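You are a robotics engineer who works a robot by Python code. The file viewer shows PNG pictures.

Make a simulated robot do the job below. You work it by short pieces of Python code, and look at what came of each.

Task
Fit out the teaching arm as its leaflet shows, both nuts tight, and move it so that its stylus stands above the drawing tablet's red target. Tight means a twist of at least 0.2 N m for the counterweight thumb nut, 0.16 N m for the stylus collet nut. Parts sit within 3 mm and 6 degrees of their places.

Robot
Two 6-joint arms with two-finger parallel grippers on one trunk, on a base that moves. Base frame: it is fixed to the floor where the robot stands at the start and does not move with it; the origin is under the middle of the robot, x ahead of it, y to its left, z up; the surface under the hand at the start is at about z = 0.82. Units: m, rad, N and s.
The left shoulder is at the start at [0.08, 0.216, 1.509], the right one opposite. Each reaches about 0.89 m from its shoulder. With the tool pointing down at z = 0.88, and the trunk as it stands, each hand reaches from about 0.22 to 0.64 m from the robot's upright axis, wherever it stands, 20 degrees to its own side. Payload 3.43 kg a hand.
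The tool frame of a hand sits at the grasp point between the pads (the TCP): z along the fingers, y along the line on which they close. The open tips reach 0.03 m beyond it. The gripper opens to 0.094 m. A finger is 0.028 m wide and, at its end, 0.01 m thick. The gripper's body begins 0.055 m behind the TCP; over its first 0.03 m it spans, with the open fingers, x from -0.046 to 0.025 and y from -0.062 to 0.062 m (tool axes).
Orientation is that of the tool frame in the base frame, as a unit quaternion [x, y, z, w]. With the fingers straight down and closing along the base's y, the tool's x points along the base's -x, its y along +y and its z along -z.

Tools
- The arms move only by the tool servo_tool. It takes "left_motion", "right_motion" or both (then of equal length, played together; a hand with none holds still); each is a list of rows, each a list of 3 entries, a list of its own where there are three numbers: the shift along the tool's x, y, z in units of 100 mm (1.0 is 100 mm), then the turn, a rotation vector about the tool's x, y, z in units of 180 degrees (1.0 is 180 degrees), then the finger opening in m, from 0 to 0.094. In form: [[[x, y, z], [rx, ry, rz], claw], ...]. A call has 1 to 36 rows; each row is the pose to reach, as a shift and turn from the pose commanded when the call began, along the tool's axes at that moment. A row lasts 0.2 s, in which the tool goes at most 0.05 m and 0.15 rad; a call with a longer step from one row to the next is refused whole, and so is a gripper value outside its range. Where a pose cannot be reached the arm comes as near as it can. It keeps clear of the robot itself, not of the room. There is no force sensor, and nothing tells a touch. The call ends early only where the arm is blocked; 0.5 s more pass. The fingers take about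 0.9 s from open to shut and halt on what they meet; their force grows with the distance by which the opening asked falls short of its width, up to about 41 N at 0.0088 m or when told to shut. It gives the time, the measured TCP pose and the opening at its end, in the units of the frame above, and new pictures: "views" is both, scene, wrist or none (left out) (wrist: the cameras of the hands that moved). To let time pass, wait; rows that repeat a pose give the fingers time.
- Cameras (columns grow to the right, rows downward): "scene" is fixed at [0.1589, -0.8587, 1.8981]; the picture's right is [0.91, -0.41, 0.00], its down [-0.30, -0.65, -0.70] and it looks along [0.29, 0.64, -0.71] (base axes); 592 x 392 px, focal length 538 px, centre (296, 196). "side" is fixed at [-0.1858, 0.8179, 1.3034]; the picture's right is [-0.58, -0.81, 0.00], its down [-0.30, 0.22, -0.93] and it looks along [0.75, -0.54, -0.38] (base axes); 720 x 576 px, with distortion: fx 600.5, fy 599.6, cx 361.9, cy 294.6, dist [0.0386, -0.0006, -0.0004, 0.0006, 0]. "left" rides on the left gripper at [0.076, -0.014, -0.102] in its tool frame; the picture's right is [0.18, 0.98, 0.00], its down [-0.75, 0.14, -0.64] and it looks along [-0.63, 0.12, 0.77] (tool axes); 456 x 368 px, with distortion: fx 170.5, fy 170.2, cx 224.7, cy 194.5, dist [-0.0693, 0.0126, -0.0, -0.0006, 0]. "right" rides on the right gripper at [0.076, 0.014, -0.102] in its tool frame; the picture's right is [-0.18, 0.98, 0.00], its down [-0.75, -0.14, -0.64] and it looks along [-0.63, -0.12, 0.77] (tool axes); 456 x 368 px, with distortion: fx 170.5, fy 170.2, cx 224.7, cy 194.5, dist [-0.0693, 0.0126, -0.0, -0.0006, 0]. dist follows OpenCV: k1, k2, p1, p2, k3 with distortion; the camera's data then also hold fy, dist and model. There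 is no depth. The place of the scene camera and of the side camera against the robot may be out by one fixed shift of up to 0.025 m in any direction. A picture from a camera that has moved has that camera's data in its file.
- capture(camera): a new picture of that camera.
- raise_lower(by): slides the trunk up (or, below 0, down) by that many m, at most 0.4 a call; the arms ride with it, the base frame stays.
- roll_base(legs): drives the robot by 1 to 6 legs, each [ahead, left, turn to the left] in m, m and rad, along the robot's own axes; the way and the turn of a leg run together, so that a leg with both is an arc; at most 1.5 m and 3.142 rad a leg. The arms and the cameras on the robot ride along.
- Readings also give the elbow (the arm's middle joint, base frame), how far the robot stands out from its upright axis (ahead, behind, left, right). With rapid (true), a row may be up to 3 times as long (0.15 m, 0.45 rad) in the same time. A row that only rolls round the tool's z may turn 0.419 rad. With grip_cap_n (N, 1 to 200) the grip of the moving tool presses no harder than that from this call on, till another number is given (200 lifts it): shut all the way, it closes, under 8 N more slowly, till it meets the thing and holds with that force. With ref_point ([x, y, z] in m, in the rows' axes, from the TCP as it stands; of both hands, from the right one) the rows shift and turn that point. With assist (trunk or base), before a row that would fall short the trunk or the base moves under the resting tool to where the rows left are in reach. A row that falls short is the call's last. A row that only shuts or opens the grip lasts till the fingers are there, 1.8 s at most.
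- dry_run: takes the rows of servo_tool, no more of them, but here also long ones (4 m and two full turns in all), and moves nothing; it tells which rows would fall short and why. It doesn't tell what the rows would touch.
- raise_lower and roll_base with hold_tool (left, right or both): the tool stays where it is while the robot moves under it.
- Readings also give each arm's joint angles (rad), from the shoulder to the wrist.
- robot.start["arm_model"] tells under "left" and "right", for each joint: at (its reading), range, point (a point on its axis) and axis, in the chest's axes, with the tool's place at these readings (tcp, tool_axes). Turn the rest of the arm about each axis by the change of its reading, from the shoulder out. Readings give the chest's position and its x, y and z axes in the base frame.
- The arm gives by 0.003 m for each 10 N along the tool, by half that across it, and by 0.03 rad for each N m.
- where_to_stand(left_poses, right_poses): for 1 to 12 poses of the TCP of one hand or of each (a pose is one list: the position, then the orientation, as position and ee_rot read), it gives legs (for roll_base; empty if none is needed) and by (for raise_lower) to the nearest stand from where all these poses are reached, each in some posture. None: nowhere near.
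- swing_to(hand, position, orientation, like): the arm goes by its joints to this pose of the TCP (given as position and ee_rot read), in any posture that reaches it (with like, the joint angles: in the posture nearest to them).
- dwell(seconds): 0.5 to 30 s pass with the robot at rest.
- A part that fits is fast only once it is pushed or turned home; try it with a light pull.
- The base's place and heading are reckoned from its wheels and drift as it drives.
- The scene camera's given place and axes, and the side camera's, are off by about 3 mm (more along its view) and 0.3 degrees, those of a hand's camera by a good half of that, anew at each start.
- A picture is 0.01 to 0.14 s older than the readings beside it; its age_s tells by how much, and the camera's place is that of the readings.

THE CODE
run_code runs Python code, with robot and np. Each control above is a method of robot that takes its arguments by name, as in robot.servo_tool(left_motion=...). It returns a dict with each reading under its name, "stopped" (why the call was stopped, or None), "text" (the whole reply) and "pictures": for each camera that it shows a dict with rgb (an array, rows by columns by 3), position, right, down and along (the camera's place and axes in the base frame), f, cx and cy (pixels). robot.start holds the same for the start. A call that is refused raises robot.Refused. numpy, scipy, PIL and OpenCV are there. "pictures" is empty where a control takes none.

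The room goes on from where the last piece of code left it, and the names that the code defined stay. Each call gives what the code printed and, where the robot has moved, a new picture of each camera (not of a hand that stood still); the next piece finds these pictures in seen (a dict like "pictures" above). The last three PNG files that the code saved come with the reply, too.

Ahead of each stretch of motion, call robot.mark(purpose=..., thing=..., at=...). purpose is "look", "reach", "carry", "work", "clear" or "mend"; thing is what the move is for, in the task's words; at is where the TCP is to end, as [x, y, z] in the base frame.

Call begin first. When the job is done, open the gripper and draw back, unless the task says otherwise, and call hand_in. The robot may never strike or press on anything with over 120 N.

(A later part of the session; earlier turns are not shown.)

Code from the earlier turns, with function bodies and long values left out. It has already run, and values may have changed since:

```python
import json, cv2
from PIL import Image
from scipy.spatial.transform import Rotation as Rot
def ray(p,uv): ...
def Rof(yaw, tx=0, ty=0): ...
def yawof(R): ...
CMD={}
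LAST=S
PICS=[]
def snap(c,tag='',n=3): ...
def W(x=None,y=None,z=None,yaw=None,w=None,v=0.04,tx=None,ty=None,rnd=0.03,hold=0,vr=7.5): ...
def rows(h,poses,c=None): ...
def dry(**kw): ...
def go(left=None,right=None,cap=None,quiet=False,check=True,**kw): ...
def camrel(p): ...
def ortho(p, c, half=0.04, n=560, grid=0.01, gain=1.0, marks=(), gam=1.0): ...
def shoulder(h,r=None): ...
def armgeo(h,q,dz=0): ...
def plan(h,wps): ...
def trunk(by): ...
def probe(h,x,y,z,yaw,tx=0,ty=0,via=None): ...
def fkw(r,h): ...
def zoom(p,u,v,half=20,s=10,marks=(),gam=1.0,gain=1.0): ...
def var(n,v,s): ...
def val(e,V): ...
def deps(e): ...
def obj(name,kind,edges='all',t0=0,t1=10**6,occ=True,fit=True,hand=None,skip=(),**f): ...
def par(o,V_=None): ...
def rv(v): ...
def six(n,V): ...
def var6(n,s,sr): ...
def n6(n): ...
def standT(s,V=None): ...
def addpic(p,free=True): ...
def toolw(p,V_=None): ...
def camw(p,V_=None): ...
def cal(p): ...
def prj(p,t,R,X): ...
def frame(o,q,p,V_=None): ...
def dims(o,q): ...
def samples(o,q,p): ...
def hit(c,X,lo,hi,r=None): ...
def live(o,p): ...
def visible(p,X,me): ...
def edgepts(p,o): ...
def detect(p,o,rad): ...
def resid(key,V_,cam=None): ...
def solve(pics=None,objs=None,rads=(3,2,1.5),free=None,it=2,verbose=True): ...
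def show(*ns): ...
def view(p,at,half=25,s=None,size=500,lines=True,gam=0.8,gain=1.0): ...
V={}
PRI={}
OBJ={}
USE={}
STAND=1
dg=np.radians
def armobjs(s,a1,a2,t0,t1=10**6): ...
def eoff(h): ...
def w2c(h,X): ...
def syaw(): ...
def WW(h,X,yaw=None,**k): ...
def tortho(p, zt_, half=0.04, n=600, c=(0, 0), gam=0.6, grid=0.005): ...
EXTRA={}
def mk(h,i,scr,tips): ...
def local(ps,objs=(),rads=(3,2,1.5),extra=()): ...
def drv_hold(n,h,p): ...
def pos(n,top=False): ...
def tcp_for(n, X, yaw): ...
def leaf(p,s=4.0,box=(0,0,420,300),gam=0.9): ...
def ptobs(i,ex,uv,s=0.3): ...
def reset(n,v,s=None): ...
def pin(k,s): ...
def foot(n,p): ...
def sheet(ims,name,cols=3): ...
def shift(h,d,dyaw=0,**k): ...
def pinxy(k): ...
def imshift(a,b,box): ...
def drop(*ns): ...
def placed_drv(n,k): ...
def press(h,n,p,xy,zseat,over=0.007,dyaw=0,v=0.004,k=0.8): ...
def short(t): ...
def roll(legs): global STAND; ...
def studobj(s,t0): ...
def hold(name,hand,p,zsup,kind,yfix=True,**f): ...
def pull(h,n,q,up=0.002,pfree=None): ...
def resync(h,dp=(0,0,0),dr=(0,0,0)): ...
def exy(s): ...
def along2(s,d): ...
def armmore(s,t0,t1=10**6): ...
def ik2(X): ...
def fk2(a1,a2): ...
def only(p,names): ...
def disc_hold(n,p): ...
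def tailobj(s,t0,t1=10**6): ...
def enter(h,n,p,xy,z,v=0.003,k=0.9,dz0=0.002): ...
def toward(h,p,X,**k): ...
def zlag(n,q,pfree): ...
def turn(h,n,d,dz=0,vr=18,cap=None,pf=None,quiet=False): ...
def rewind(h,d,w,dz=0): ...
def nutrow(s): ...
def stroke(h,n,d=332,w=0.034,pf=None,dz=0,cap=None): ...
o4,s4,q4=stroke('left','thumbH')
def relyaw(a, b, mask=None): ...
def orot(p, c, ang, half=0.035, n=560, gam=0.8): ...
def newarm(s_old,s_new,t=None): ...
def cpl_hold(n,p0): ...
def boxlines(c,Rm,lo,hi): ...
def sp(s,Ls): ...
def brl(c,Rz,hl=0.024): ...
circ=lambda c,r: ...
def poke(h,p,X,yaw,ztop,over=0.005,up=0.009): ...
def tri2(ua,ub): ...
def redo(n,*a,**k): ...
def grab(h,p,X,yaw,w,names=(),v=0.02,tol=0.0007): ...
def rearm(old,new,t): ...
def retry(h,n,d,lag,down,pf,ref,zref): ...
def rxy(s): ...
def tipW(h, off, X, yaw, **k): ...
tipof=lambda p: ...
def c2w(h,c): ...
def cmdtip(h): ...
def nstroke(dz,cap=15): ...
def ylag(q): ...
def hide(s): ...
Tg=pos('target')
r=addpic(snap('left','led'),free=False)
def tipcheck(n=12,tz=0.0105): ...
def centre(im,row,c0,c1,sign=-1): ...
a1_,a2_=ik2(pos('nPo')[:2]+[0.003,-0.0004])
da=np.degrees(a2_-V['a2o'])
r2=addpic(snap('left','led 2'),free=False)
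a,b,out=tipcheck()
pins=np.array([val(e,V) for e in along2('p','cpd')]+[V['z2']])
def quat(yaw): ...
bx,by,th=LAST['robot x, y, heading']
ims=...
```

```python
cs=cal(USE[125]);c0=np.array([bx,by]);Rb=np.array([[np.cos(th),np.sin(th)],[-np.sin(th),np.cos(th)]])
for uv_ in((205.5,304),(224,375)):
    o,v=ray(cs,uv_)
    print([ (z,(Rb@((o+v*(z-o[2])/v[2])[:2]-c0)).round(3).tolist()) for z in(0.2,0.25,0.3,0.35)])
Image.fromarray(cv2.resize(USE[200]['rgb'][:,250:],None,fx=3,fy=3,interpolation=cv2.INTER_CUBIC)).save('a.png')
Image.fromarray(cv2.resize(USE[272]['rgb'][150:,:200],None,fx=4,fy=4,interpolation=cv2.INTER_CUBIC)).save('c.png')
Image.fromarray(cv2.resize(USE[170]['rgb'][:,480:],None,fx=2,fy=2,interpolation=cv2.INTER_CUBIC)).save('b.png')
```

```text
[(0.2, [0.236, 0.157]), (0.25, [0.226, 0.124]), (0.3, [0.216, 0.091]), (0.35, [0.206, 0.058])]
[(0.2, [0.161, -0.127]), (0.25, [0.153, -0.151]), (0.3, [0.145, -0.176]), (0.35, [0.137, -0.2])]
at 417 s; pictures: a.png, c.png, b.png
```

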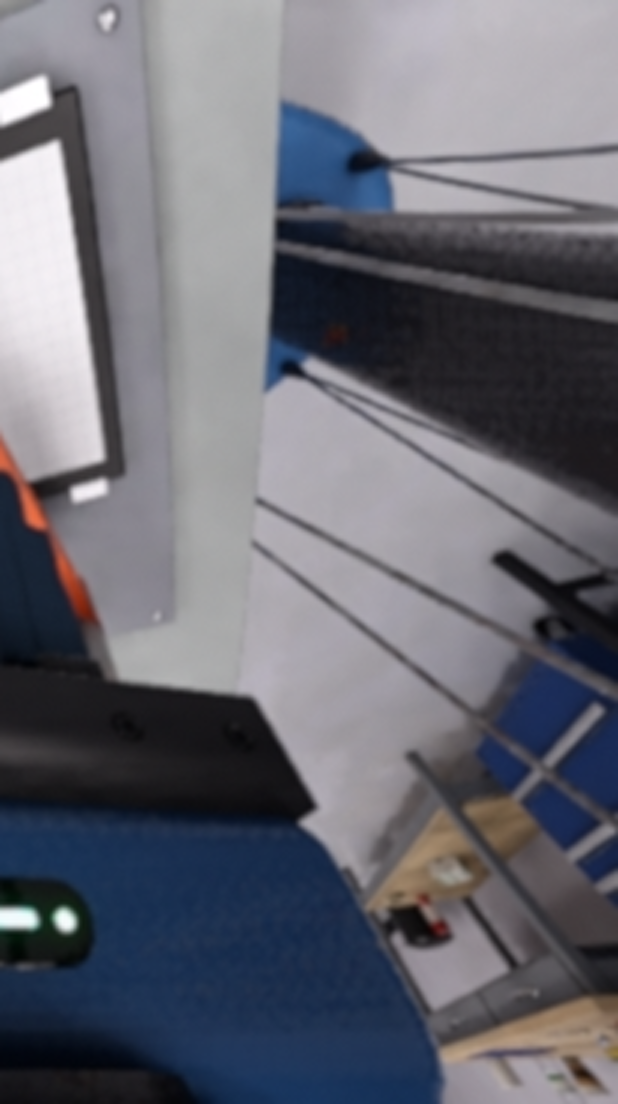

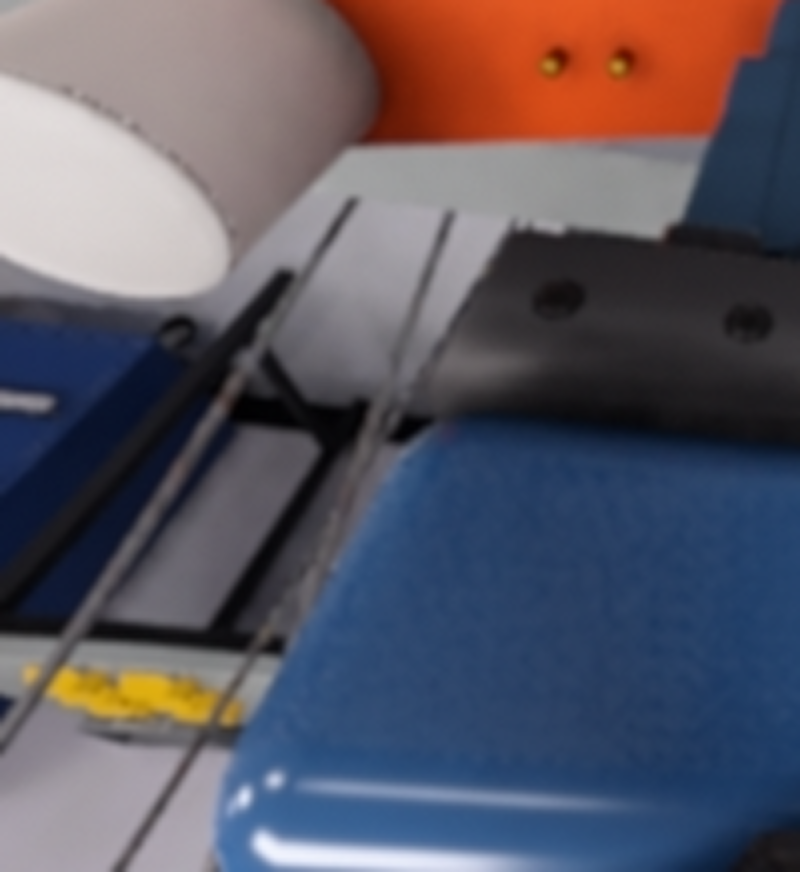

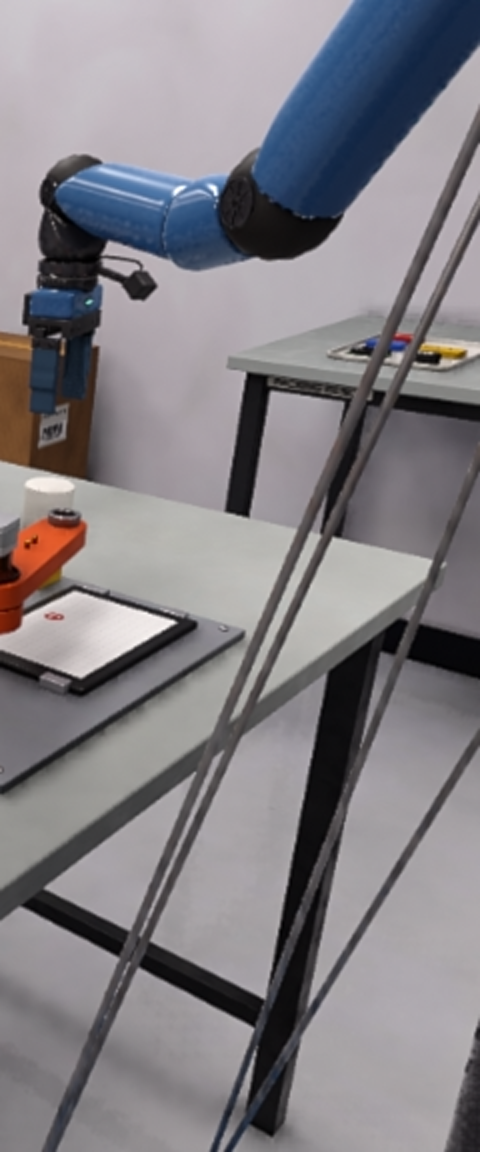

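```python
cd=cal(s4)
def pl_(c,a_,b_):
    o,v1=ray(c,a_);_,v2=ray(c,b_);n_=np.cross(v1,v2);n_/=np.linalg.norm(n_);return n_,n_@o
SC={'FRa':((223.75,371.25),(110,170)),'FRb':((221.25,368.75),(66.25,200)),'FLa':((205,298.75),(125,170)),'FLb':((205,298.75),(116.75,170))}
SI={'FL1':((720,55),(505,576)),'FL2':((720,102.5),(506,576)),'FR1':((720,225),(586.5,576)),'FR2':((720,368.5),(594,576))}
for k1,k2 in(('FRa','FR1'),('FRb','FR2'),('FLa','FL1'),('FLb','FL2'),('FLa','FL2'),('FLb','FL1')):
    (na,da_),(nb,db_)=pl_(cs,*SC[k1]),pl_(cd,*SI[k2]);out=[]
    for z in(0.25,0.78,0.82,1.4):
        xy=np.linalg.solve(np.array([na[:2],nb[:2]]),[da_-na[2]*z,db_-nb[2]*z]);l=Rb@(xy-c0);out.append((z,l.round(3).tolist(),round(np.linalg.norm(l),3),round(np.degrees(np.arctan2(l[1],l[0])))))
    print(k1,k2,'cos %.2f'%(na@nb),out)
print('edge ahead',0.299-(bx*np.cos(dg(9.2))+by*np.sin(dg(9.2))))
```

```text
FRa FR1 cos 0.97 [(0.25, [0.157, -0.191], np.float64(0.247), -51), (0.78, [0.081, -0.149], np.float64(0.169), -61), (0.82, [0.075, -0.146], np.float64(0.164), -63), (1.4, [-0.008, -0.099], np.float64(0.1), -94)]
FRb FR2 cos 1.00 [(0.25, [0.146, -0.071], np.float64(0.162), -26), (0.78, [0.022, -0.113], np.float64(0.115), -79), (0.82, [0.012, -0.116], np.float64(0.117), -84), (1.4, [-0.123, -0.163], np.float64(0.204), -127)]
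FLa FL1 cos 0.96 [(0.25, [0.233, 0.063], np.float64(0.242), 15), (0.78, [0.13, 0.056], np.float64(0.141), 23), (0.82, [0.122, 0.056], np.float64(0.134), 25), (1.4, [0.008, 0.049], np.float64(0.05), 80)]
FLb FL2 cos 0.97 [(0.25, [0.236, 0.067], np.float64(0.246), 16), (0.78, [0.119, 0.065], np.float64(0.136), 29), (0.82, [0.111, 0.065], np.float64(0.129), 31), (1.4, [-0.017, 0.064], np.float64(0.066), 105)]
FLa FL2 cos 0.96 [(0.25, [0.234, 0.077], np.float64(0.246), 18), (0.78, [0.129, 0.029], np.float64(0.132), 12), (0.82, [0.121, 0.025], np.float64(0.124), 12), (1.4, [0.007, -0.028], np.float64(0.029), -76)]
FLb FL1 cos 0.97 [(0.25, [0.237, 0.051], np.float64(0.242), 12), (0.78, [0.119, 0.093], np.float64(0.151), 38), (0.82, [0.11, 0.097], np.float64(0.146), 41), (1.4, [-0.019, 0.143], np.float64(0.144), 98)]
edge ahead 0.1812111050718973
at 417 s; pictures: none, as the robot has not moved
```

```python
chd=cal(USE[200]);f_=lambda u,v:(250+u/3,v/3)
HD={'L1':(f_(258,500),f_(618,697)),'L2':(f_(253,541),f_(618,825)),'R1':(f_(275,243),f_(618,315)),'R2':(f_(275,215),f_(618,212))}
for kh,k1,k2 in(('R1','FRa','FR1'),('R2','FRb','FR2'),('R2','FRa','FR1'),('R1','FRb','FR2'),('L1','FLa','FL2'),('L2','FLb','FL1'),('L2','FLa','FL1'),('L1','FLb','FL2')):
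    P=[pl_(chd,*HD[kh]),pl_(cs,*SC[k1]),pl_(cd,*SI[k2])];out=[]
    for z in(0.25,0.78,0.82,1.4):
        M=np.array([n_[:2] for n_,d_ in P]);y_=np.array([d_-n_[2]*z for n_,d_ in P]);xy=np.linalg.lstsq(M,y_,rcond=None)[0];l=Rb@(xy-c0);out.append('z%.2f r%.3f a%d e%.0f'%(z,np.linalg.norm(l),np.degrees(np.arctan2(l[1],l[0])),1000*np.linalg.norm(M@xy-y_)))
    print(kh,k1,k2,out)
```

```text
R1 FRa FR1 ['z0.25 r0.232 a-48 e3', 'z0.78 r0.161 a-60 e2', 'z0.82 r0.156 a-61 e2', 'z1.40 r0.101 a-94 e0']
R2 FRb FR2 ['z0.25 r0.221 a-44 e5', 'z0.78 r0.154 a-80 e2', 'z0.82 r0.153 a-83 e2', 'z1.40 r0.194 a-130 e1']
R2 FRa FR1 ['z0.25 r0.219 a-45 e6', 'z0.78 r0.188 a-63 e3', 'z0.82 r0.186 a-65 e4', 'z1.40 r0.182 a-90 e14']
R1 FRb FR2 ['z0.25 r0.235 a-47 e6', 'z0.78 r0.112 a-79 e0', 'z0.82 r0.106 a-84 e1', 'z1.40 r0.144 a-165 e8']
L1 FLa FL2 ['z0.25 r0.251 a22 e4', 'z0.78 r0.134 a17 e2', 'z0.82 r0.126 a16 e2', 'z1.40 r0.025 a-74 e1']
L2 FLb FL1 ['z0.25 r0.249 a21 e8', 'z0.78 r0.159 a42 e3', 'z0.82 r0.153 a44 e2', 'z1.40 r0.124 a97 e4']
L2 FLa FL1 ['z0.25 r0.249 a22 e7', 'z0.78 r0.156 a36 e8', 'z0.82 r0.150 a37 e8', 'z1.40 r0.090 a87 e9']
L1 FLb FL2 ['z0.25 r0.251 a22 e5', 'z0.78 r0.131 a21 e3', 'z0.82 r0.122 a21 e3', 'z1.40 r0.010 a-150 e12']
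at 417 s; pictures: none, as the robot has not moved
```

```python
robot.mark(purpose='clear',thing='collet nut',at=[0.707,0.587,1.21])
go(left=[W(w=0.05)],quiet=True,cap=200)
oe6=addpic(snap('left','nut released'),free=False);print('spring-back',relyaw(r2,oe6))
robot.mark(purpose='reach',thing='camera cube (left hand draws back)',at=[0.937,0.011,0.854])
dth=dg(25);c1=c0-0.14*np.array([-np.sin(th),np.cos(th)]);Rm=Rot.from_euler('z',-dth).as_matrix()[:2,:2]
H=c0+Rm@(pos('cam')[:2]+[0,-0.04]-c1);print(H)
wl=[shift('left',[0,0,0.07],v=0.025,rnd=0.012),WW('left',[0.56,0.2,1.10],-140,v=0.045),W(0.707,0.587,1.21,-95,v=0.045)]
wr=[W(H[0],H[1],1.195,153.5-25,w=0.05,v=0.03)]
go(left=wl,right=wr)
a,b,out=tipcheck();sheet(out,'a.png',2)
print([ (r_,centre(a,r_,503,512)) for r_ in(301,302,303)],[ (r_,centre(b,r_,282,292)) for r_ in(229,230,231)])
sP=addpic(a);scP=addpic(b);only(sP,['nPp','wcPp','thumbPp','w2Pp']);only(scP,[])
```

```text
spring-back [ 1.72  1.74 -1.62 -0.2   0.16 -0.05]
[ 0.837  -0.2341]
left at [0.7066 0.5845 1.2092] yaw,tilt [-95.03   1.84  -4.22] err mm/deg [-0.4  -2.5  -0.8  -0.03 -0.1   0.12] w 0.0501 q [0.255, 0.86, 0.0, 1.194, 0.002, -1.972, -2.075]
right at [ 0.8361 -0.2331  1.194 ] yaw,tilt [128.3   -0.     0.26] err mm/deg [-0.9   0.96 -1.   -0.2  -0.    0.26] w 0.0509 q [0.386, 1.002, 0.0, 0.86, -0.002, -1.866, -2.466]
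t 422.7 trunk [-0.84, 0.0] chest [0.0997, 0.1098, 1.5077] stopped None
[[506.63, 308.01], [507.13, 302.96], [507.87, 295.46], [508.55, 288.61], [509.04, 283.68]]
[[287.16, 236.16], [287.11, 233.49], [287.04, 229.49], [286.97, 225.83], [286.92, 223.17]]
[(301, 507.78), (302, 507.6), (303, 507.59)] [(229, 286.54), (230, 286.69), (231, 286.81)]
at 423 s; pictures: scene, right, left, side, a.png
```

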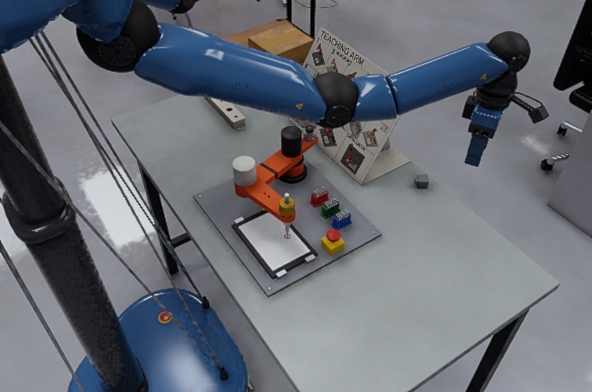

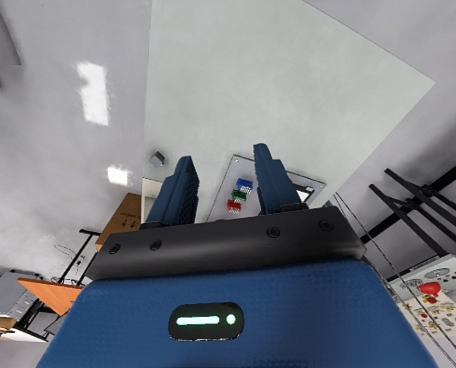

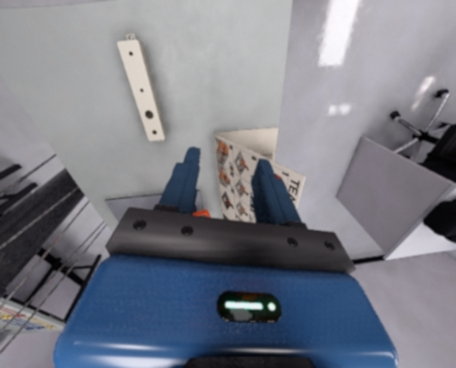

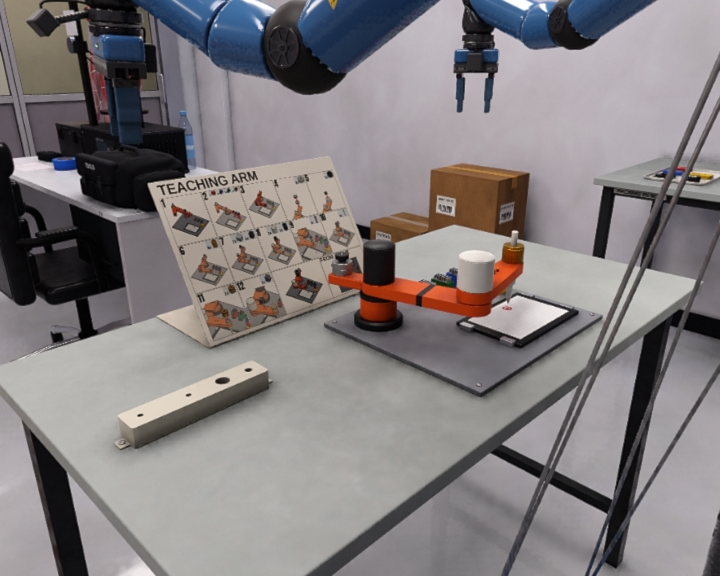

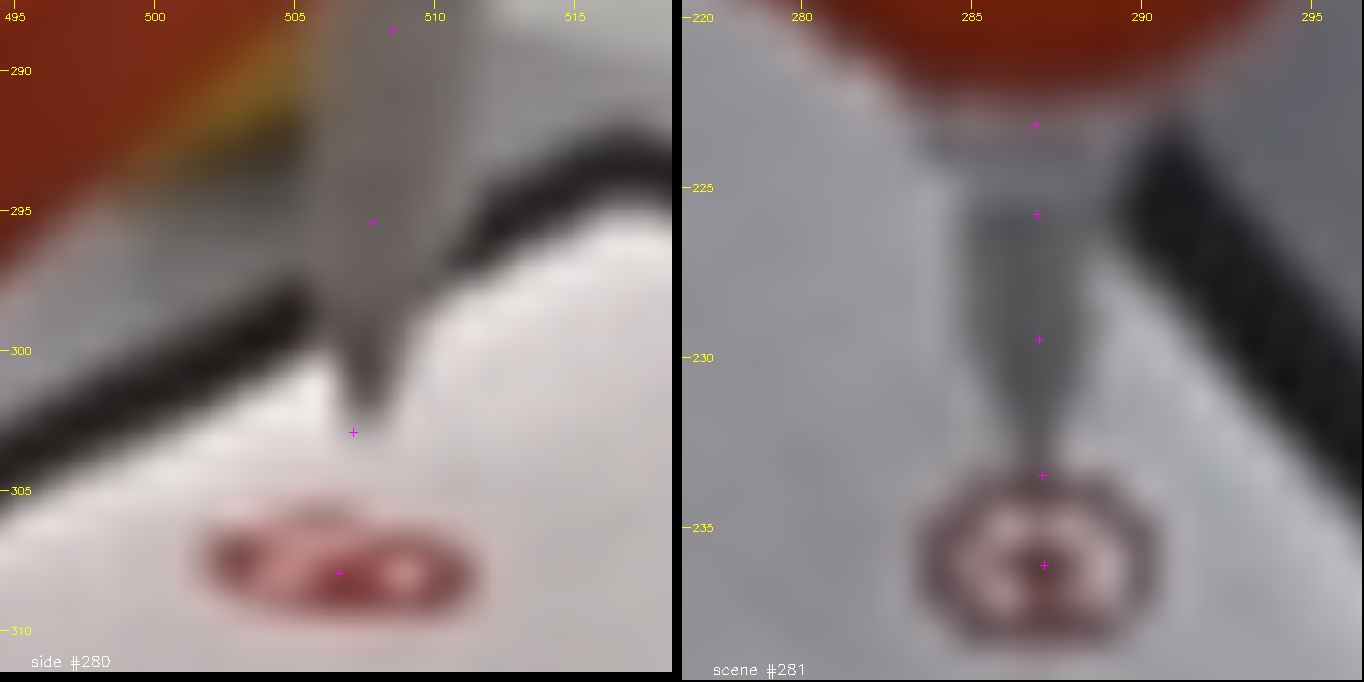

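```python
roll([[-0.0305,-0.1378,0.436]])
p=addpic(snap('right','cube high'))
solve(pics=[p['id']],rads=(7,4,2,1.5),free=lambda n:n in set(n6('p%d'%p['id']))|{'S%d%s'%(STAND,k) for k in 'xyc'})
print({k:round(V['S%d%s'%(STAND,k)],4) for k in 'xyc'},toolw(p)[0],yawof(toolw(p)[1]),shoulder('right'),shoulder('left'))
Image.fromarray(view(p,[0.8,0.0,0.84],half=180,size=1000)).save('a.png')
```

```text
[0.1013, 0.1118, 0.162] -> [0.121, -0.0289, 0.597] None
left at [0.4723 0.6582 1.2073] yaw,tilt [-70.12   3.42  -3.1 ] err mm/deg [ 1.79  2.92 -3.04 -0.04 -0.16  0.01] w 0.0501 q [0.255, 0.86, 0.0, 1.194, 0.002, -1.972, -2.075]
right at [ 0.9355 -0.0281  1.1939] yaw,tilt [153.18  -0.08   0.14] err mm/deg [ 2.12  4.37 -1.71 -0.25 -0.08  0.14] w 0.0509 q [0.386, 1.002, 0.0, 0.86, -0.002, -1.866, -2.466]
t 424.6 trunk [-0.839, 0.001] chest [0.1232, -0.0268, 1.5072] stopped None
fit: 5 blocks, median |r| 0.27 px
{'x': np.float64(-0.0001), 'y': np.float64(0.0021), 'c': np.float64(-0.0037)} [ 0.9343 -0.0283  1.1944] [153.0716  -0.1648   0.1744] [ 0.3101 -0.1605  1.5073] [0.068  0.1963 1.507 ]
at 425 s; pictures: scene, right, left, side, a.png
```

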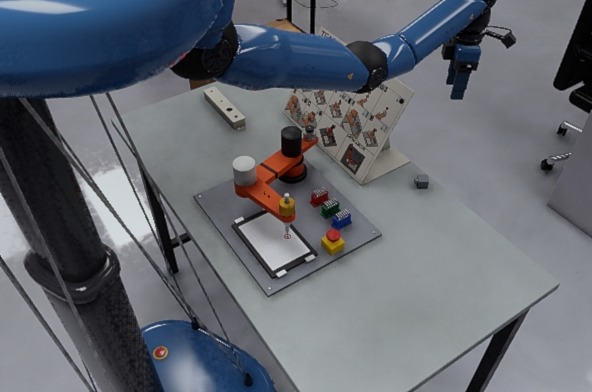

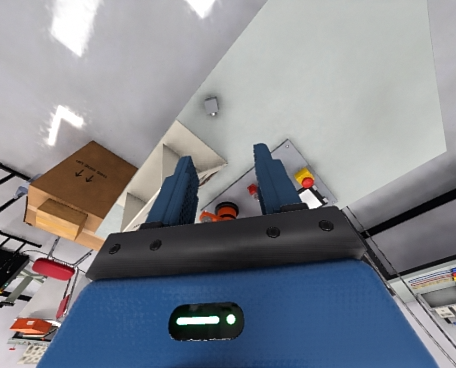

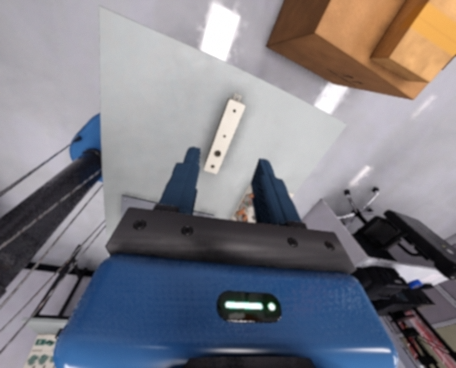

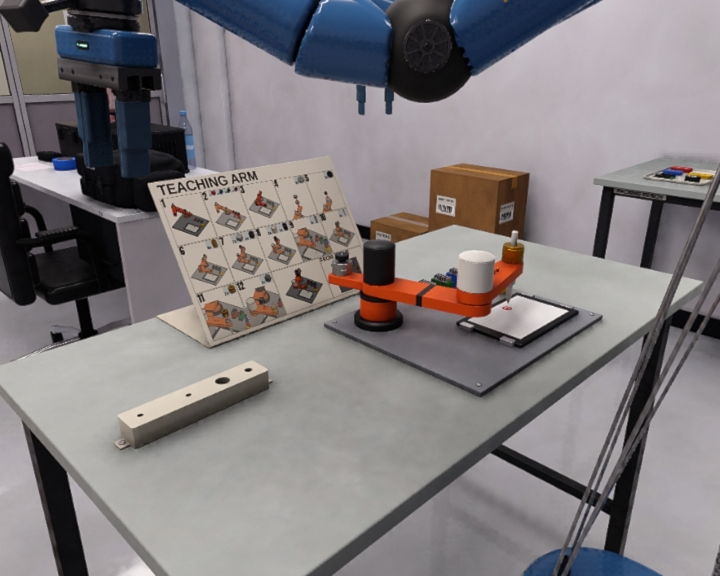

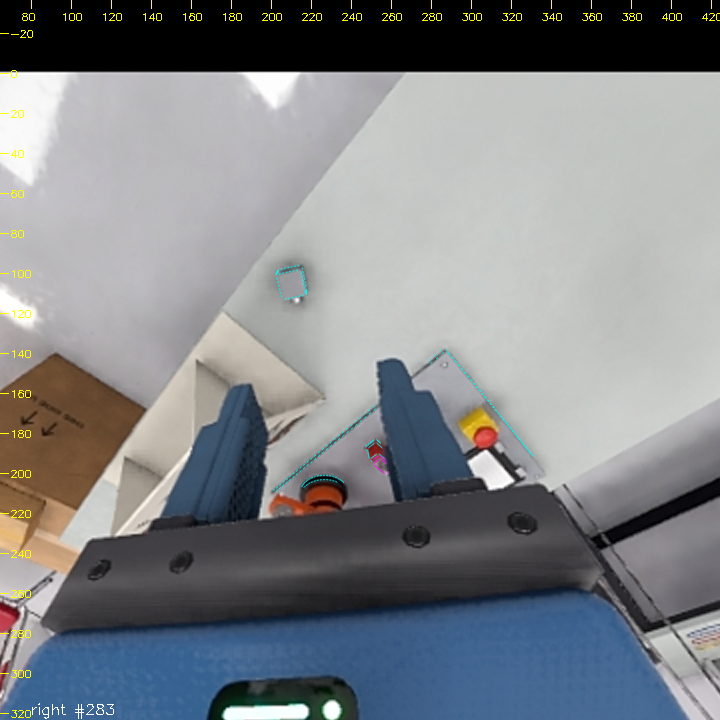

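```python
trunk(-0.29)
pH=p
p=addpic(snap('right','cube hover'))
solve(pics=[pH['id'],p['id']],rads=(5,3,2,1.5),free=lambda n:n in set(n6('p%d'%p['id']))|set(n6('p%d'%pH['id']))|{'S%d%s'%(STAND,k) for k in 'xyc'})
local([p],['cam']);show('cam');print(toolw(p)[0],yawof(toolw(p)[1]))
print(probe('right',*w2c('right',pos('cam')+[0,0,0.036]),153.5))
sheet([view(p,pos('cam'),half=45,size=700),view(p,pos('cam'),half=170,size=700)],'a.png',2)
```

```text
left at [0.4736 0.6562 0.9201] yaw,tilt [-70.12   3.42  -3.1 ] err mm/deg [ 3.09  0.92 -0.24 -0.04 -0.16  0.01] w 0.0501 q [0.255, 0.859, 0.0, 1.189, 0.002, -1.967, -2.075]
right at [ 0.9343 -0.0289  0.9044] yaw,tilt [153.18   0.     0.  ] err mm/deg [ 0.92  3.57 -1.21 -0.25  0.    0.  ] w 0.0509 q [0.386, 1.002, 0.0, 0.855, -0.002, -1.859, -2.466]
t 428.7 trunk [-0.549, 0.291] chest [0.1224, -0.0277, 1.2201] stopped None
fit: 6 blocks, median |r| 0.25 px
fit: 16 blocks, median |r| 0.32 px
cam x=936.8(0.1) y=11.3(0.1) z0=818.2(0.4) h=29.3(0.1) lx=29.0(0.2) ly=28.8(0.2) a=154.5(0.4) views [206, 208, 209, 211, 213, 262, 283, 284]
[ 0.935  -0.0276  0.9044] [153.1771  -0.0322   0.0688]
ok
at 429 s; pictures: scene, right, left, side, a.png
```

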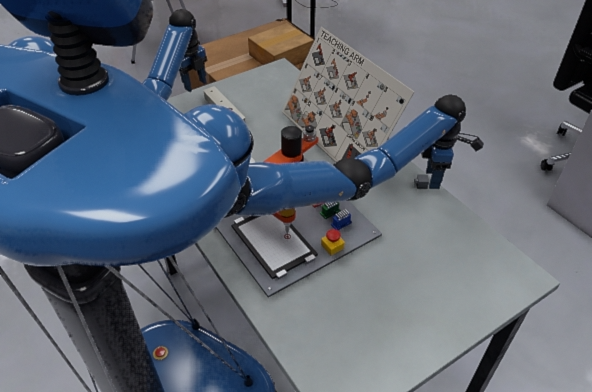

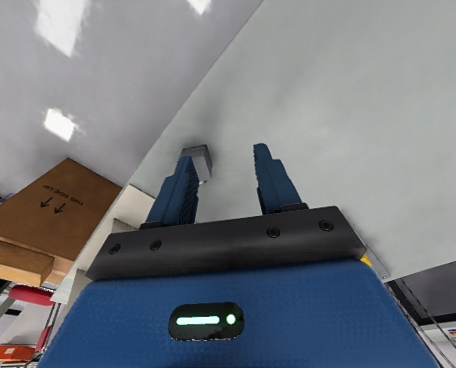

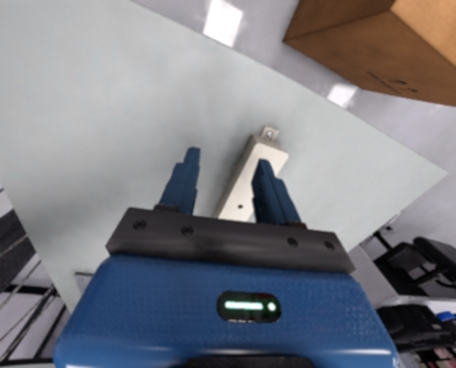

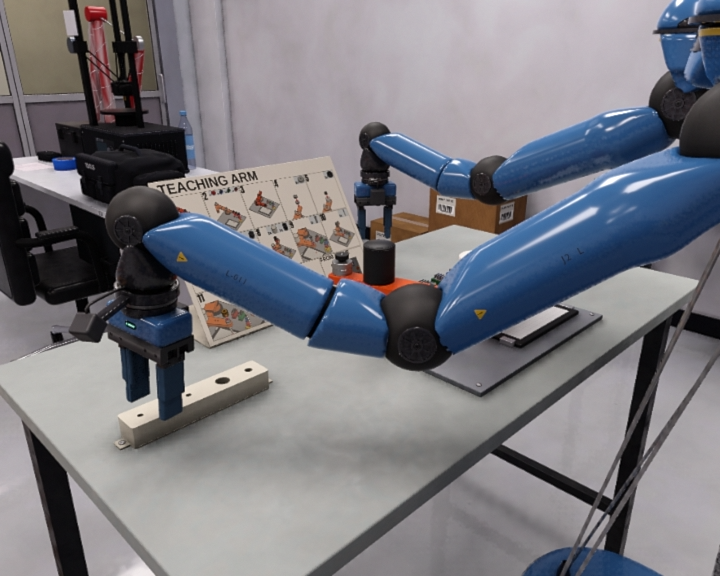

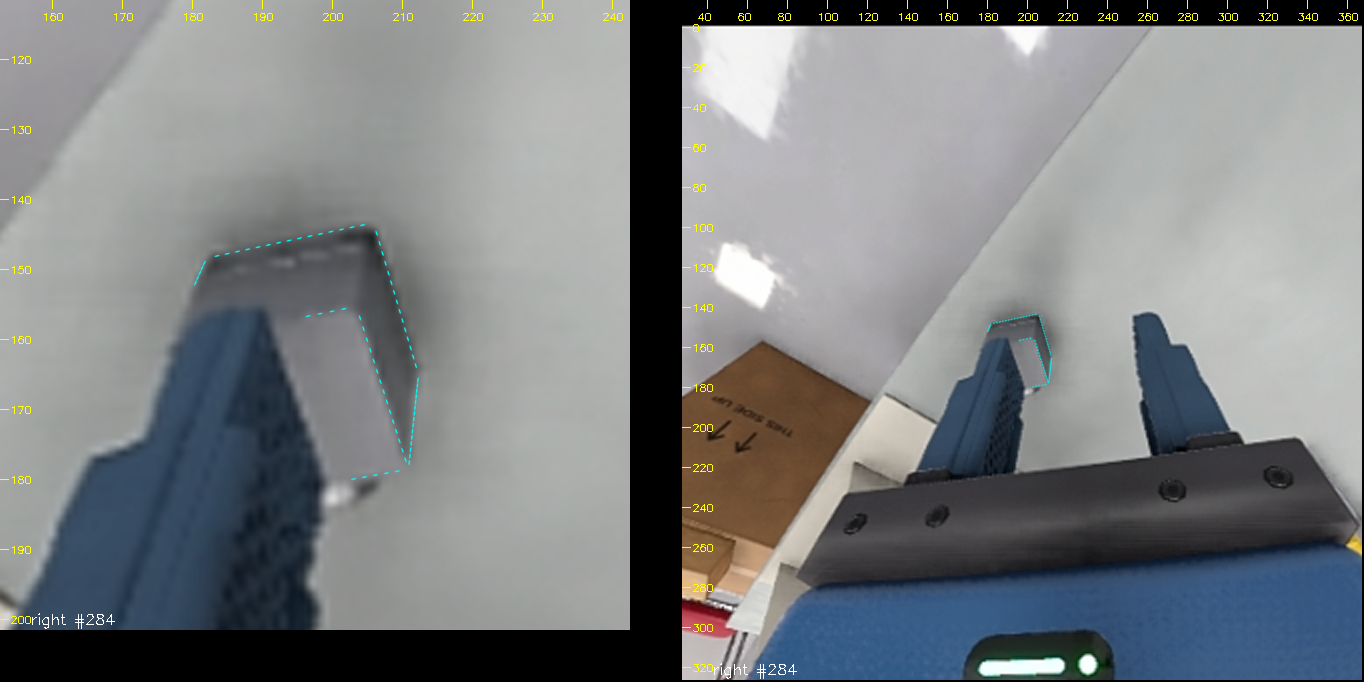

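```python
X=pos('cam')+[0,0,0.037];dy=154.2-yawof(toolw(p)[1])[0]
go(right=[toward('right',p,X+[0,0,0.034],dyaw=dy,v=0.014,w=0.046,rnd=0.008),toward('right',p,X,dyaw=dy,v=0.009)],quiet=True)
q=addpic(snap('right','at cube'));local([p,q],['cam']);show('cam');print(toolw(q)[0],yawof(toolw(q)[1]),(pos('cam')+[0,0,0.037]-toolw(q)[0])*1000)
sheet([view(q,pos('cam')+[0,0,0.015],half=40,size=700),zoom(q,224,165,40,9,gam=0.7)],'a.png',2)
```

```text
fit: 17 blocks, median |r| 0.32 px
cam x=936.8(0.1) y=11.3(0.1) z0=818.2(0.4) h=29.4(0.1) lx=29.1(0.1) ly=29.0(0.2) a=154.3(0.4) views [208, 209, 211, 213, 262, 283, 284, 285]
[0.9369 0.012  0.8539] [154.0695  -0.2261   0.2573] [-0.0518 -0.6767  1.3026]
at 431 s; pictures: scene, right, side, a.png
```

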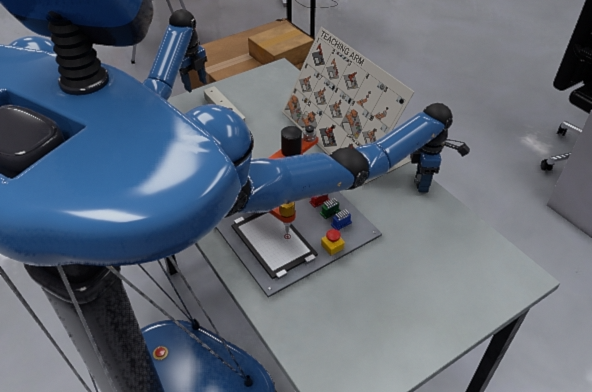

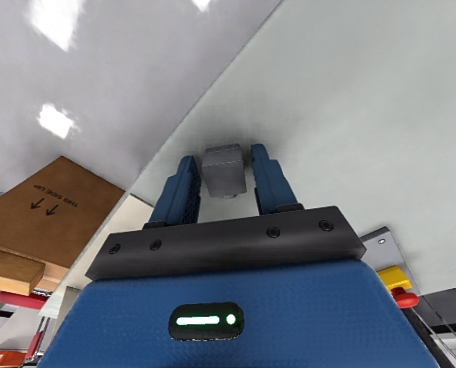

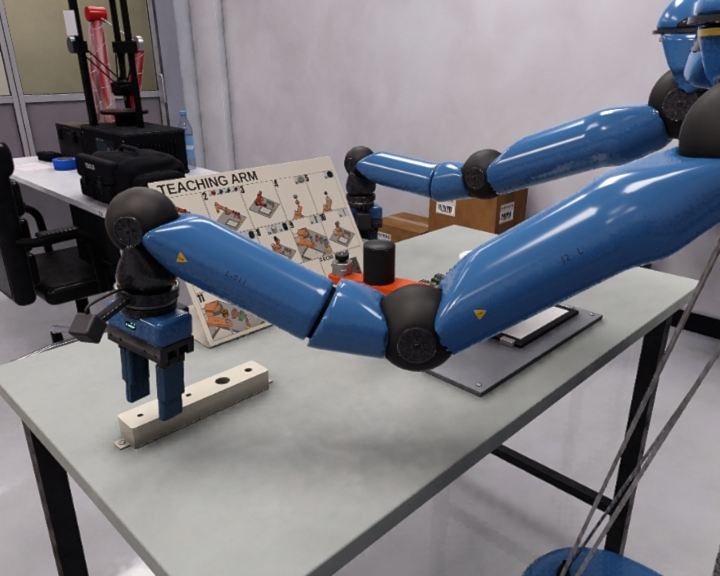

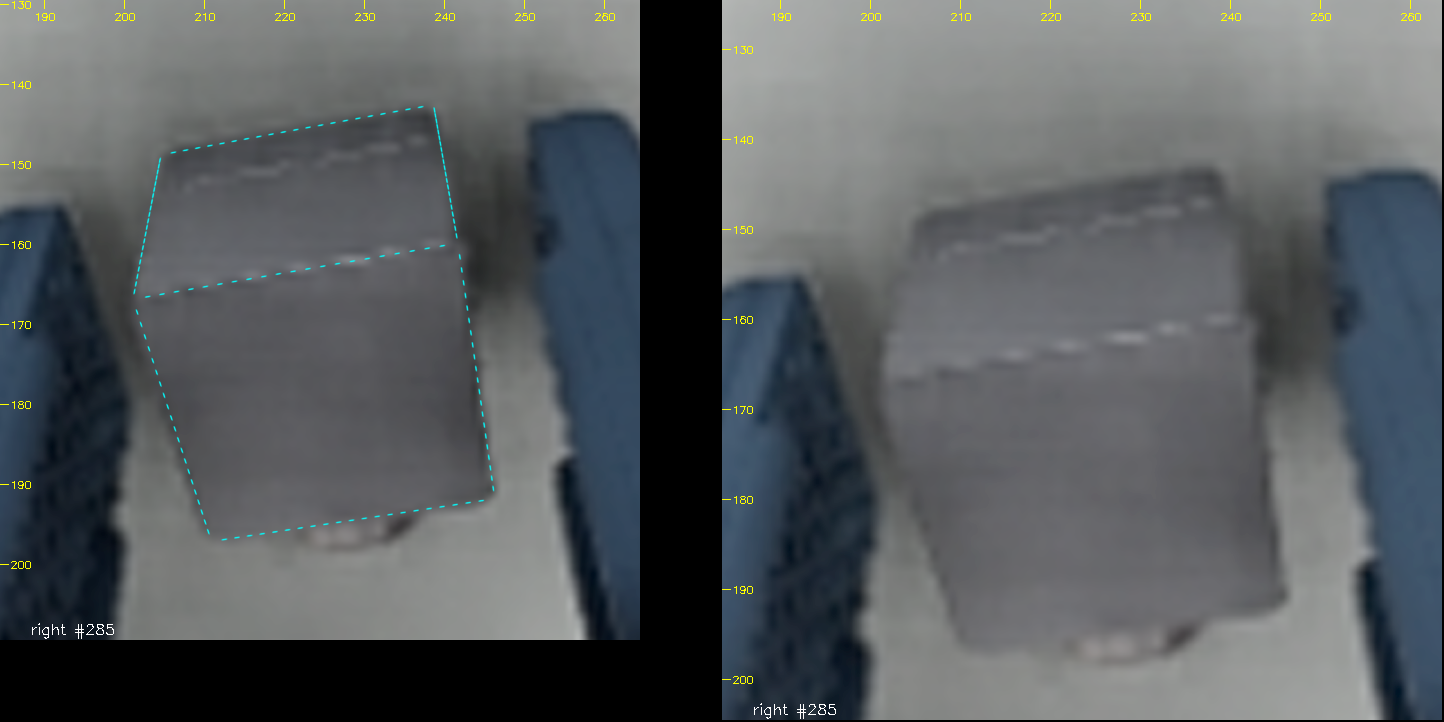

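```python
go(right=[W(w=0)],quiet=True);print(LAST['right_width'])
p0=addpic(snap('right','cube grip'),free=False);OBJ['cam']['t1']=p0['id']
hold('cmH','right',p0,'zt','box',yfix=False,lx='cam_lx',ly='cam_ly',h='cam_h',a=0.)
local([p0],['cmH']);show('cmH')
robot.mark(purpose='carry',thing='camera cube to the forearm pins',at=[0.480,0.050,0.968])
go(right=[shift('right',[0,0,0.015],v=0.012,rnd=0.008),shift('right',[-0.012,-0.04,0.03],v=0.02)],quiet=True)
trunk(0.29)
pins=np.array([val(e,V) for e in along2('p','cpd')]+[V['z2']]);yC=np.degrees(V['a2p'])-360;e2=np.array([np.cos(V['a2p']),np.sin(V['a2p']),0]);n2=np.array([-e2[1],e2[0],0]);print(pins,yC,n2)
wc=[WW('right',[0.72,0.03,1.085],25,v=0.04,vr=8.4),WW('right',pins+n2*0.055+[0,0,0.07],yC,v=0.03,vr=8.4)]
dry(right=wc+[WW('right',pins+[0,0,0.05],yC,v=0.02),WW('right',pins+[0,0,0.028],yC,v=0.02)])
print({k:(V[k],PRI[k]) for k in('cpd','cps','cph')},[k for k in EXTRA if isinstance(k,tuple) and 'cpd' in str(k)][:3])
```

```text
0.0294
fit: 1 blocks, median |r| 0.32 px
cmH z0=-36.5(0.6) lx=29.1(0.1) ly=29.0(0.2) h=29.4(0.1) a=0.0 x=0.5(0.3) y=-0.4(0.2) views [286]
left at [0.4726 0.6566 1.2086] yaw,tilt [-70.12   3.42  -3.1 ] err mm/deg [ 2.09  1.32 -1.74 -0.04 -0.16  0.01] w 0.0501 q [0.257, 0.86, 0.0, 1.196, 0.002, -1.976, -2.075]
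right at [ 0.9247 -0.0298  1.1738] yaw,tilt [154.23  -0.2    0.16] err mm/deg [ 1.45  3.79 -2.61 -0.21 -0.2   0.16] w 0.0294 q [0.384, 0.946, 0.0, 0.916, -0.002, -1.868, -2.48]
t 437.5 trunk [-0.839, 0.001] chest [0.1226, -0.0274, 1.5069] stopped None
[0.48   0.0501 0.9325] -70.3032351073719 [0.9415 0.337  0.    ]
right 32 rows: right hand would fall short: row 23, 24, 25 (row 23: joint 5, 6 at its end (1 is at the shoulder); short by 0.005 m and 2.147 rad; another posture of the arm reaches the last pose; with assist the robot looks for a place from which the rows are in reach)
{'cpd': (np.float64(0.08550644157167143), (0.08, 0.004)), 'cps': (np.float64(0.008022330301154089), (0.008, 0.001)), 'cph': (np.float64(0.005549947608698624), (0.006, 0.001))} [('pt', 1, ('(sx+L1*cos(a1))+(cpd-cps)*cos(a2)', '(sy+L1*sin(a1))+(cpd-cps)*sin(a2)', 'z2+cph')), ('pt', 1, ('(sx+L1*cos(a1))+(cpd+cps)*cos(a2)', '(sy+L1*sin(a1))+(cpd+cps)*sin(a2)', 'z2+cph')), ('pt', 43, ('(sx+L1*cos(a1))+(cpd-cps)*cos(a2)', '(sy+L1*sin(a1))+(cpd-cps)*sin(a2)', 'z2+cph'))]
at 438 s; pictures: scene, right, left, side
```

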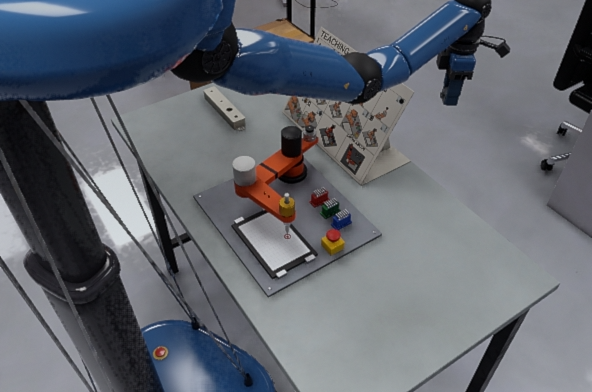

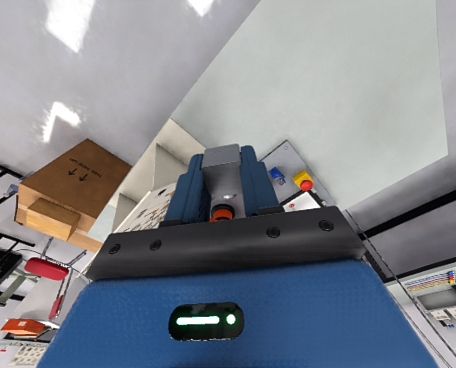

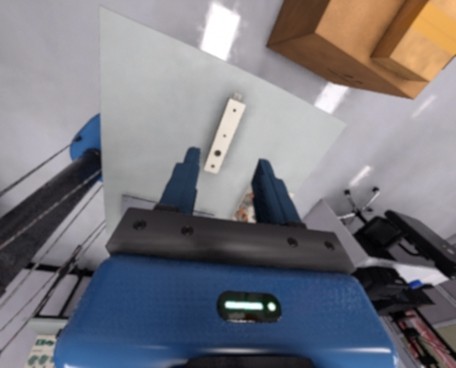

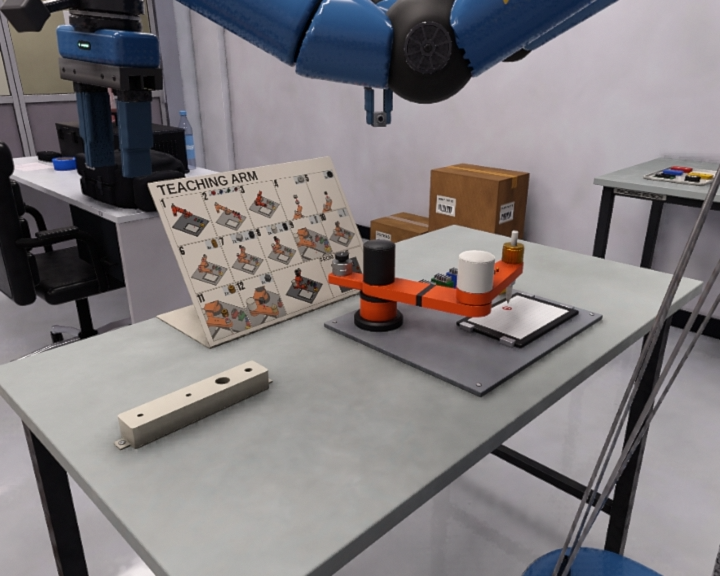

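```python
def rows(h,poses,c=None):
    c=CMD[h] if c is None else c;Rr=Rof(*c[3:6]);out=[]
    for q in poses:
        s=Rr.T@(q[:3]-c[:3])/0.1;want=-(q[3]-c[3])/180
        if np.allclose(q[4:6],c[4:6],atol=1e-9) and np.allclose(c[4:6],0,atol=1e-9): rv=np.array([0,0,want])
        else:
            rv=Rot.from_matrix(Rr.T@Rof(*q[3:6])).as_rotvec()/np.pi;n_=np.linalg.norm(rv)
            if n_>1e-6:
                alt=rv*(n_-2)/n_
                if abs(alt[2]-want)<abs(rv[2]-want):rv=alt
        out.append([[float(x) for x in s],[float(x) for x in rv],float(np.clip(q[6],0,0.094))])
    return out
dry(right=wc+[WW('right',pins+[0,0,0.05],yC,v=0.02),WW('right',pins+[0,0,0.028],yC,v=0.02)])
for c in plan('right',wc)[::2]:print(c.round(3))
```

```text
right 32 rows: every row is in reach
[  0.917  -0.032   1.174 150.287   0.      0.      0.   ]
[  0.89   -0.024   1.162 133.647   0.      0.      0.   ]
[  0.871  -0.019   1.153 121.167   0.53   -2.058   0.   ]
[  0.851  -0.013   1.145 108.688   1.189  -4.34    0.   ]
[ 0.824 -0.005  1.133 92.048  1.882 -6.222  0.   ]
[ 0.798  0.002  1.122 75.408  2.297 -6.876  0.   ]
[ 0.772  0.01   1.11  58.769  2.685 -7.27   0.   ]
[ 0.745  0.017  1.098 42.129  2.838 -6.942  0.   ]
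[ 0.718  0.024  1.086 25.49   2.897 -6.373  0.   ]
[ 0.686  0.031  1.073  8.85   2.728 -5.344  0.   ]
[ 0.653  0.038  1.058 -7.789  2.254 -3.895  0.   ]
[  0.621   0.045   1.044 -24.429   1.517  -2.294   0.   ]
[  0.588   0.051   1.029 -41.069   0.303  -0.397   0.   ]
[  0.555   0.058   1.015 -57.708   0.      0.      0.   ]
[  0.53    0.063   1.004 -70.188   0.      0.      0.   ]
at 438 s; pictures: scene, side
```

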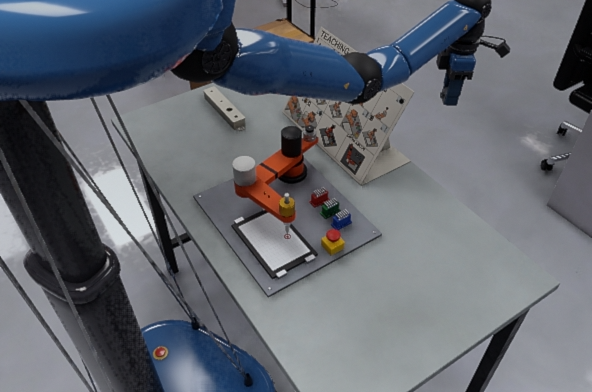

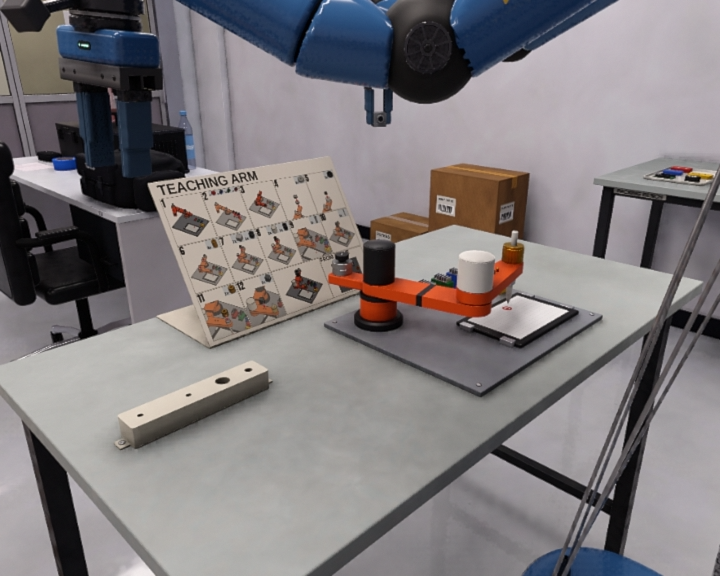

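```python
go(right=wc)
rearm('p','q',len(PICS));hide('q')
p=addpic(snap('right','cube beside pins',n=5))
solve(pics=[p['id']],rads=(5,3,2,1.5),free=lambda n:n in set(n6('p%d'%p['id']))|{'S%d%s'%(STAND,k) for k in 'xyc'}|{'a1q','a2q'})
local([p0,p],['cmH'],extra=['a1q','a2q']);show('cmH','nPq');print(np.degrees([V['a1q'],V['a2q']]),toolw(p)[0],yawof(toolw(p)[1]))
def pinpts(s,z):return np.array([[val(e,V) for e in along2(s,'cpd%scps'%sg)]+[V['z2']+z] for sg in'-+'])
pc=pinpts('q',0).mean(0)
sheet([view(p,pc,half=150,size=700),zoom(p,*prj(p,*camw(p),pc[None])[0],18,19,marks=prj(p,*camw(p),np.r_[pinpts('q',0),pinpts('q',V['cph'])])),view(p,foot('cmH',p)[0]+[0,0,0.015],half=35,size=700)],'a.png',3)
```

```text
right at [0.5304 0.0668 1.0038] yaw,tilt [-70.05  -0.22   0.29] err mm/deg [ 0.17  3.86 -0.29  0.14 -0.22  0.29] w 0.0294 q [-0.208, -0.082, 0.0, 1.977, -0.002, -1.902, 2.023]
t 443.8 trunk [-0.839, 0.001] chest [0.1221, -0.0276, 1.5069] stopped None
fit: 19 blocks, median |r| 0.29 px
fit: 12 blocks, median |r| 0.28 px
cmH z0=-36.3(0.5) lx=29.1(0.1) ly=29.0(0.2) h=29.4(0.1) a=0.0 x=0.3(0.3) y=-0.2(0.1) views [286, 287]
nPq x=504.9 y=-19.5 z0=933.4(0.5) h=30.5(0.1) r=18.6(0.0) views []
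[204.0342 289.6968] [0.5312 0.0701 1.0039] [-69.8089  -0.2342   0.0731]
at 444 s; pictures: scene, right, side, a.png
```

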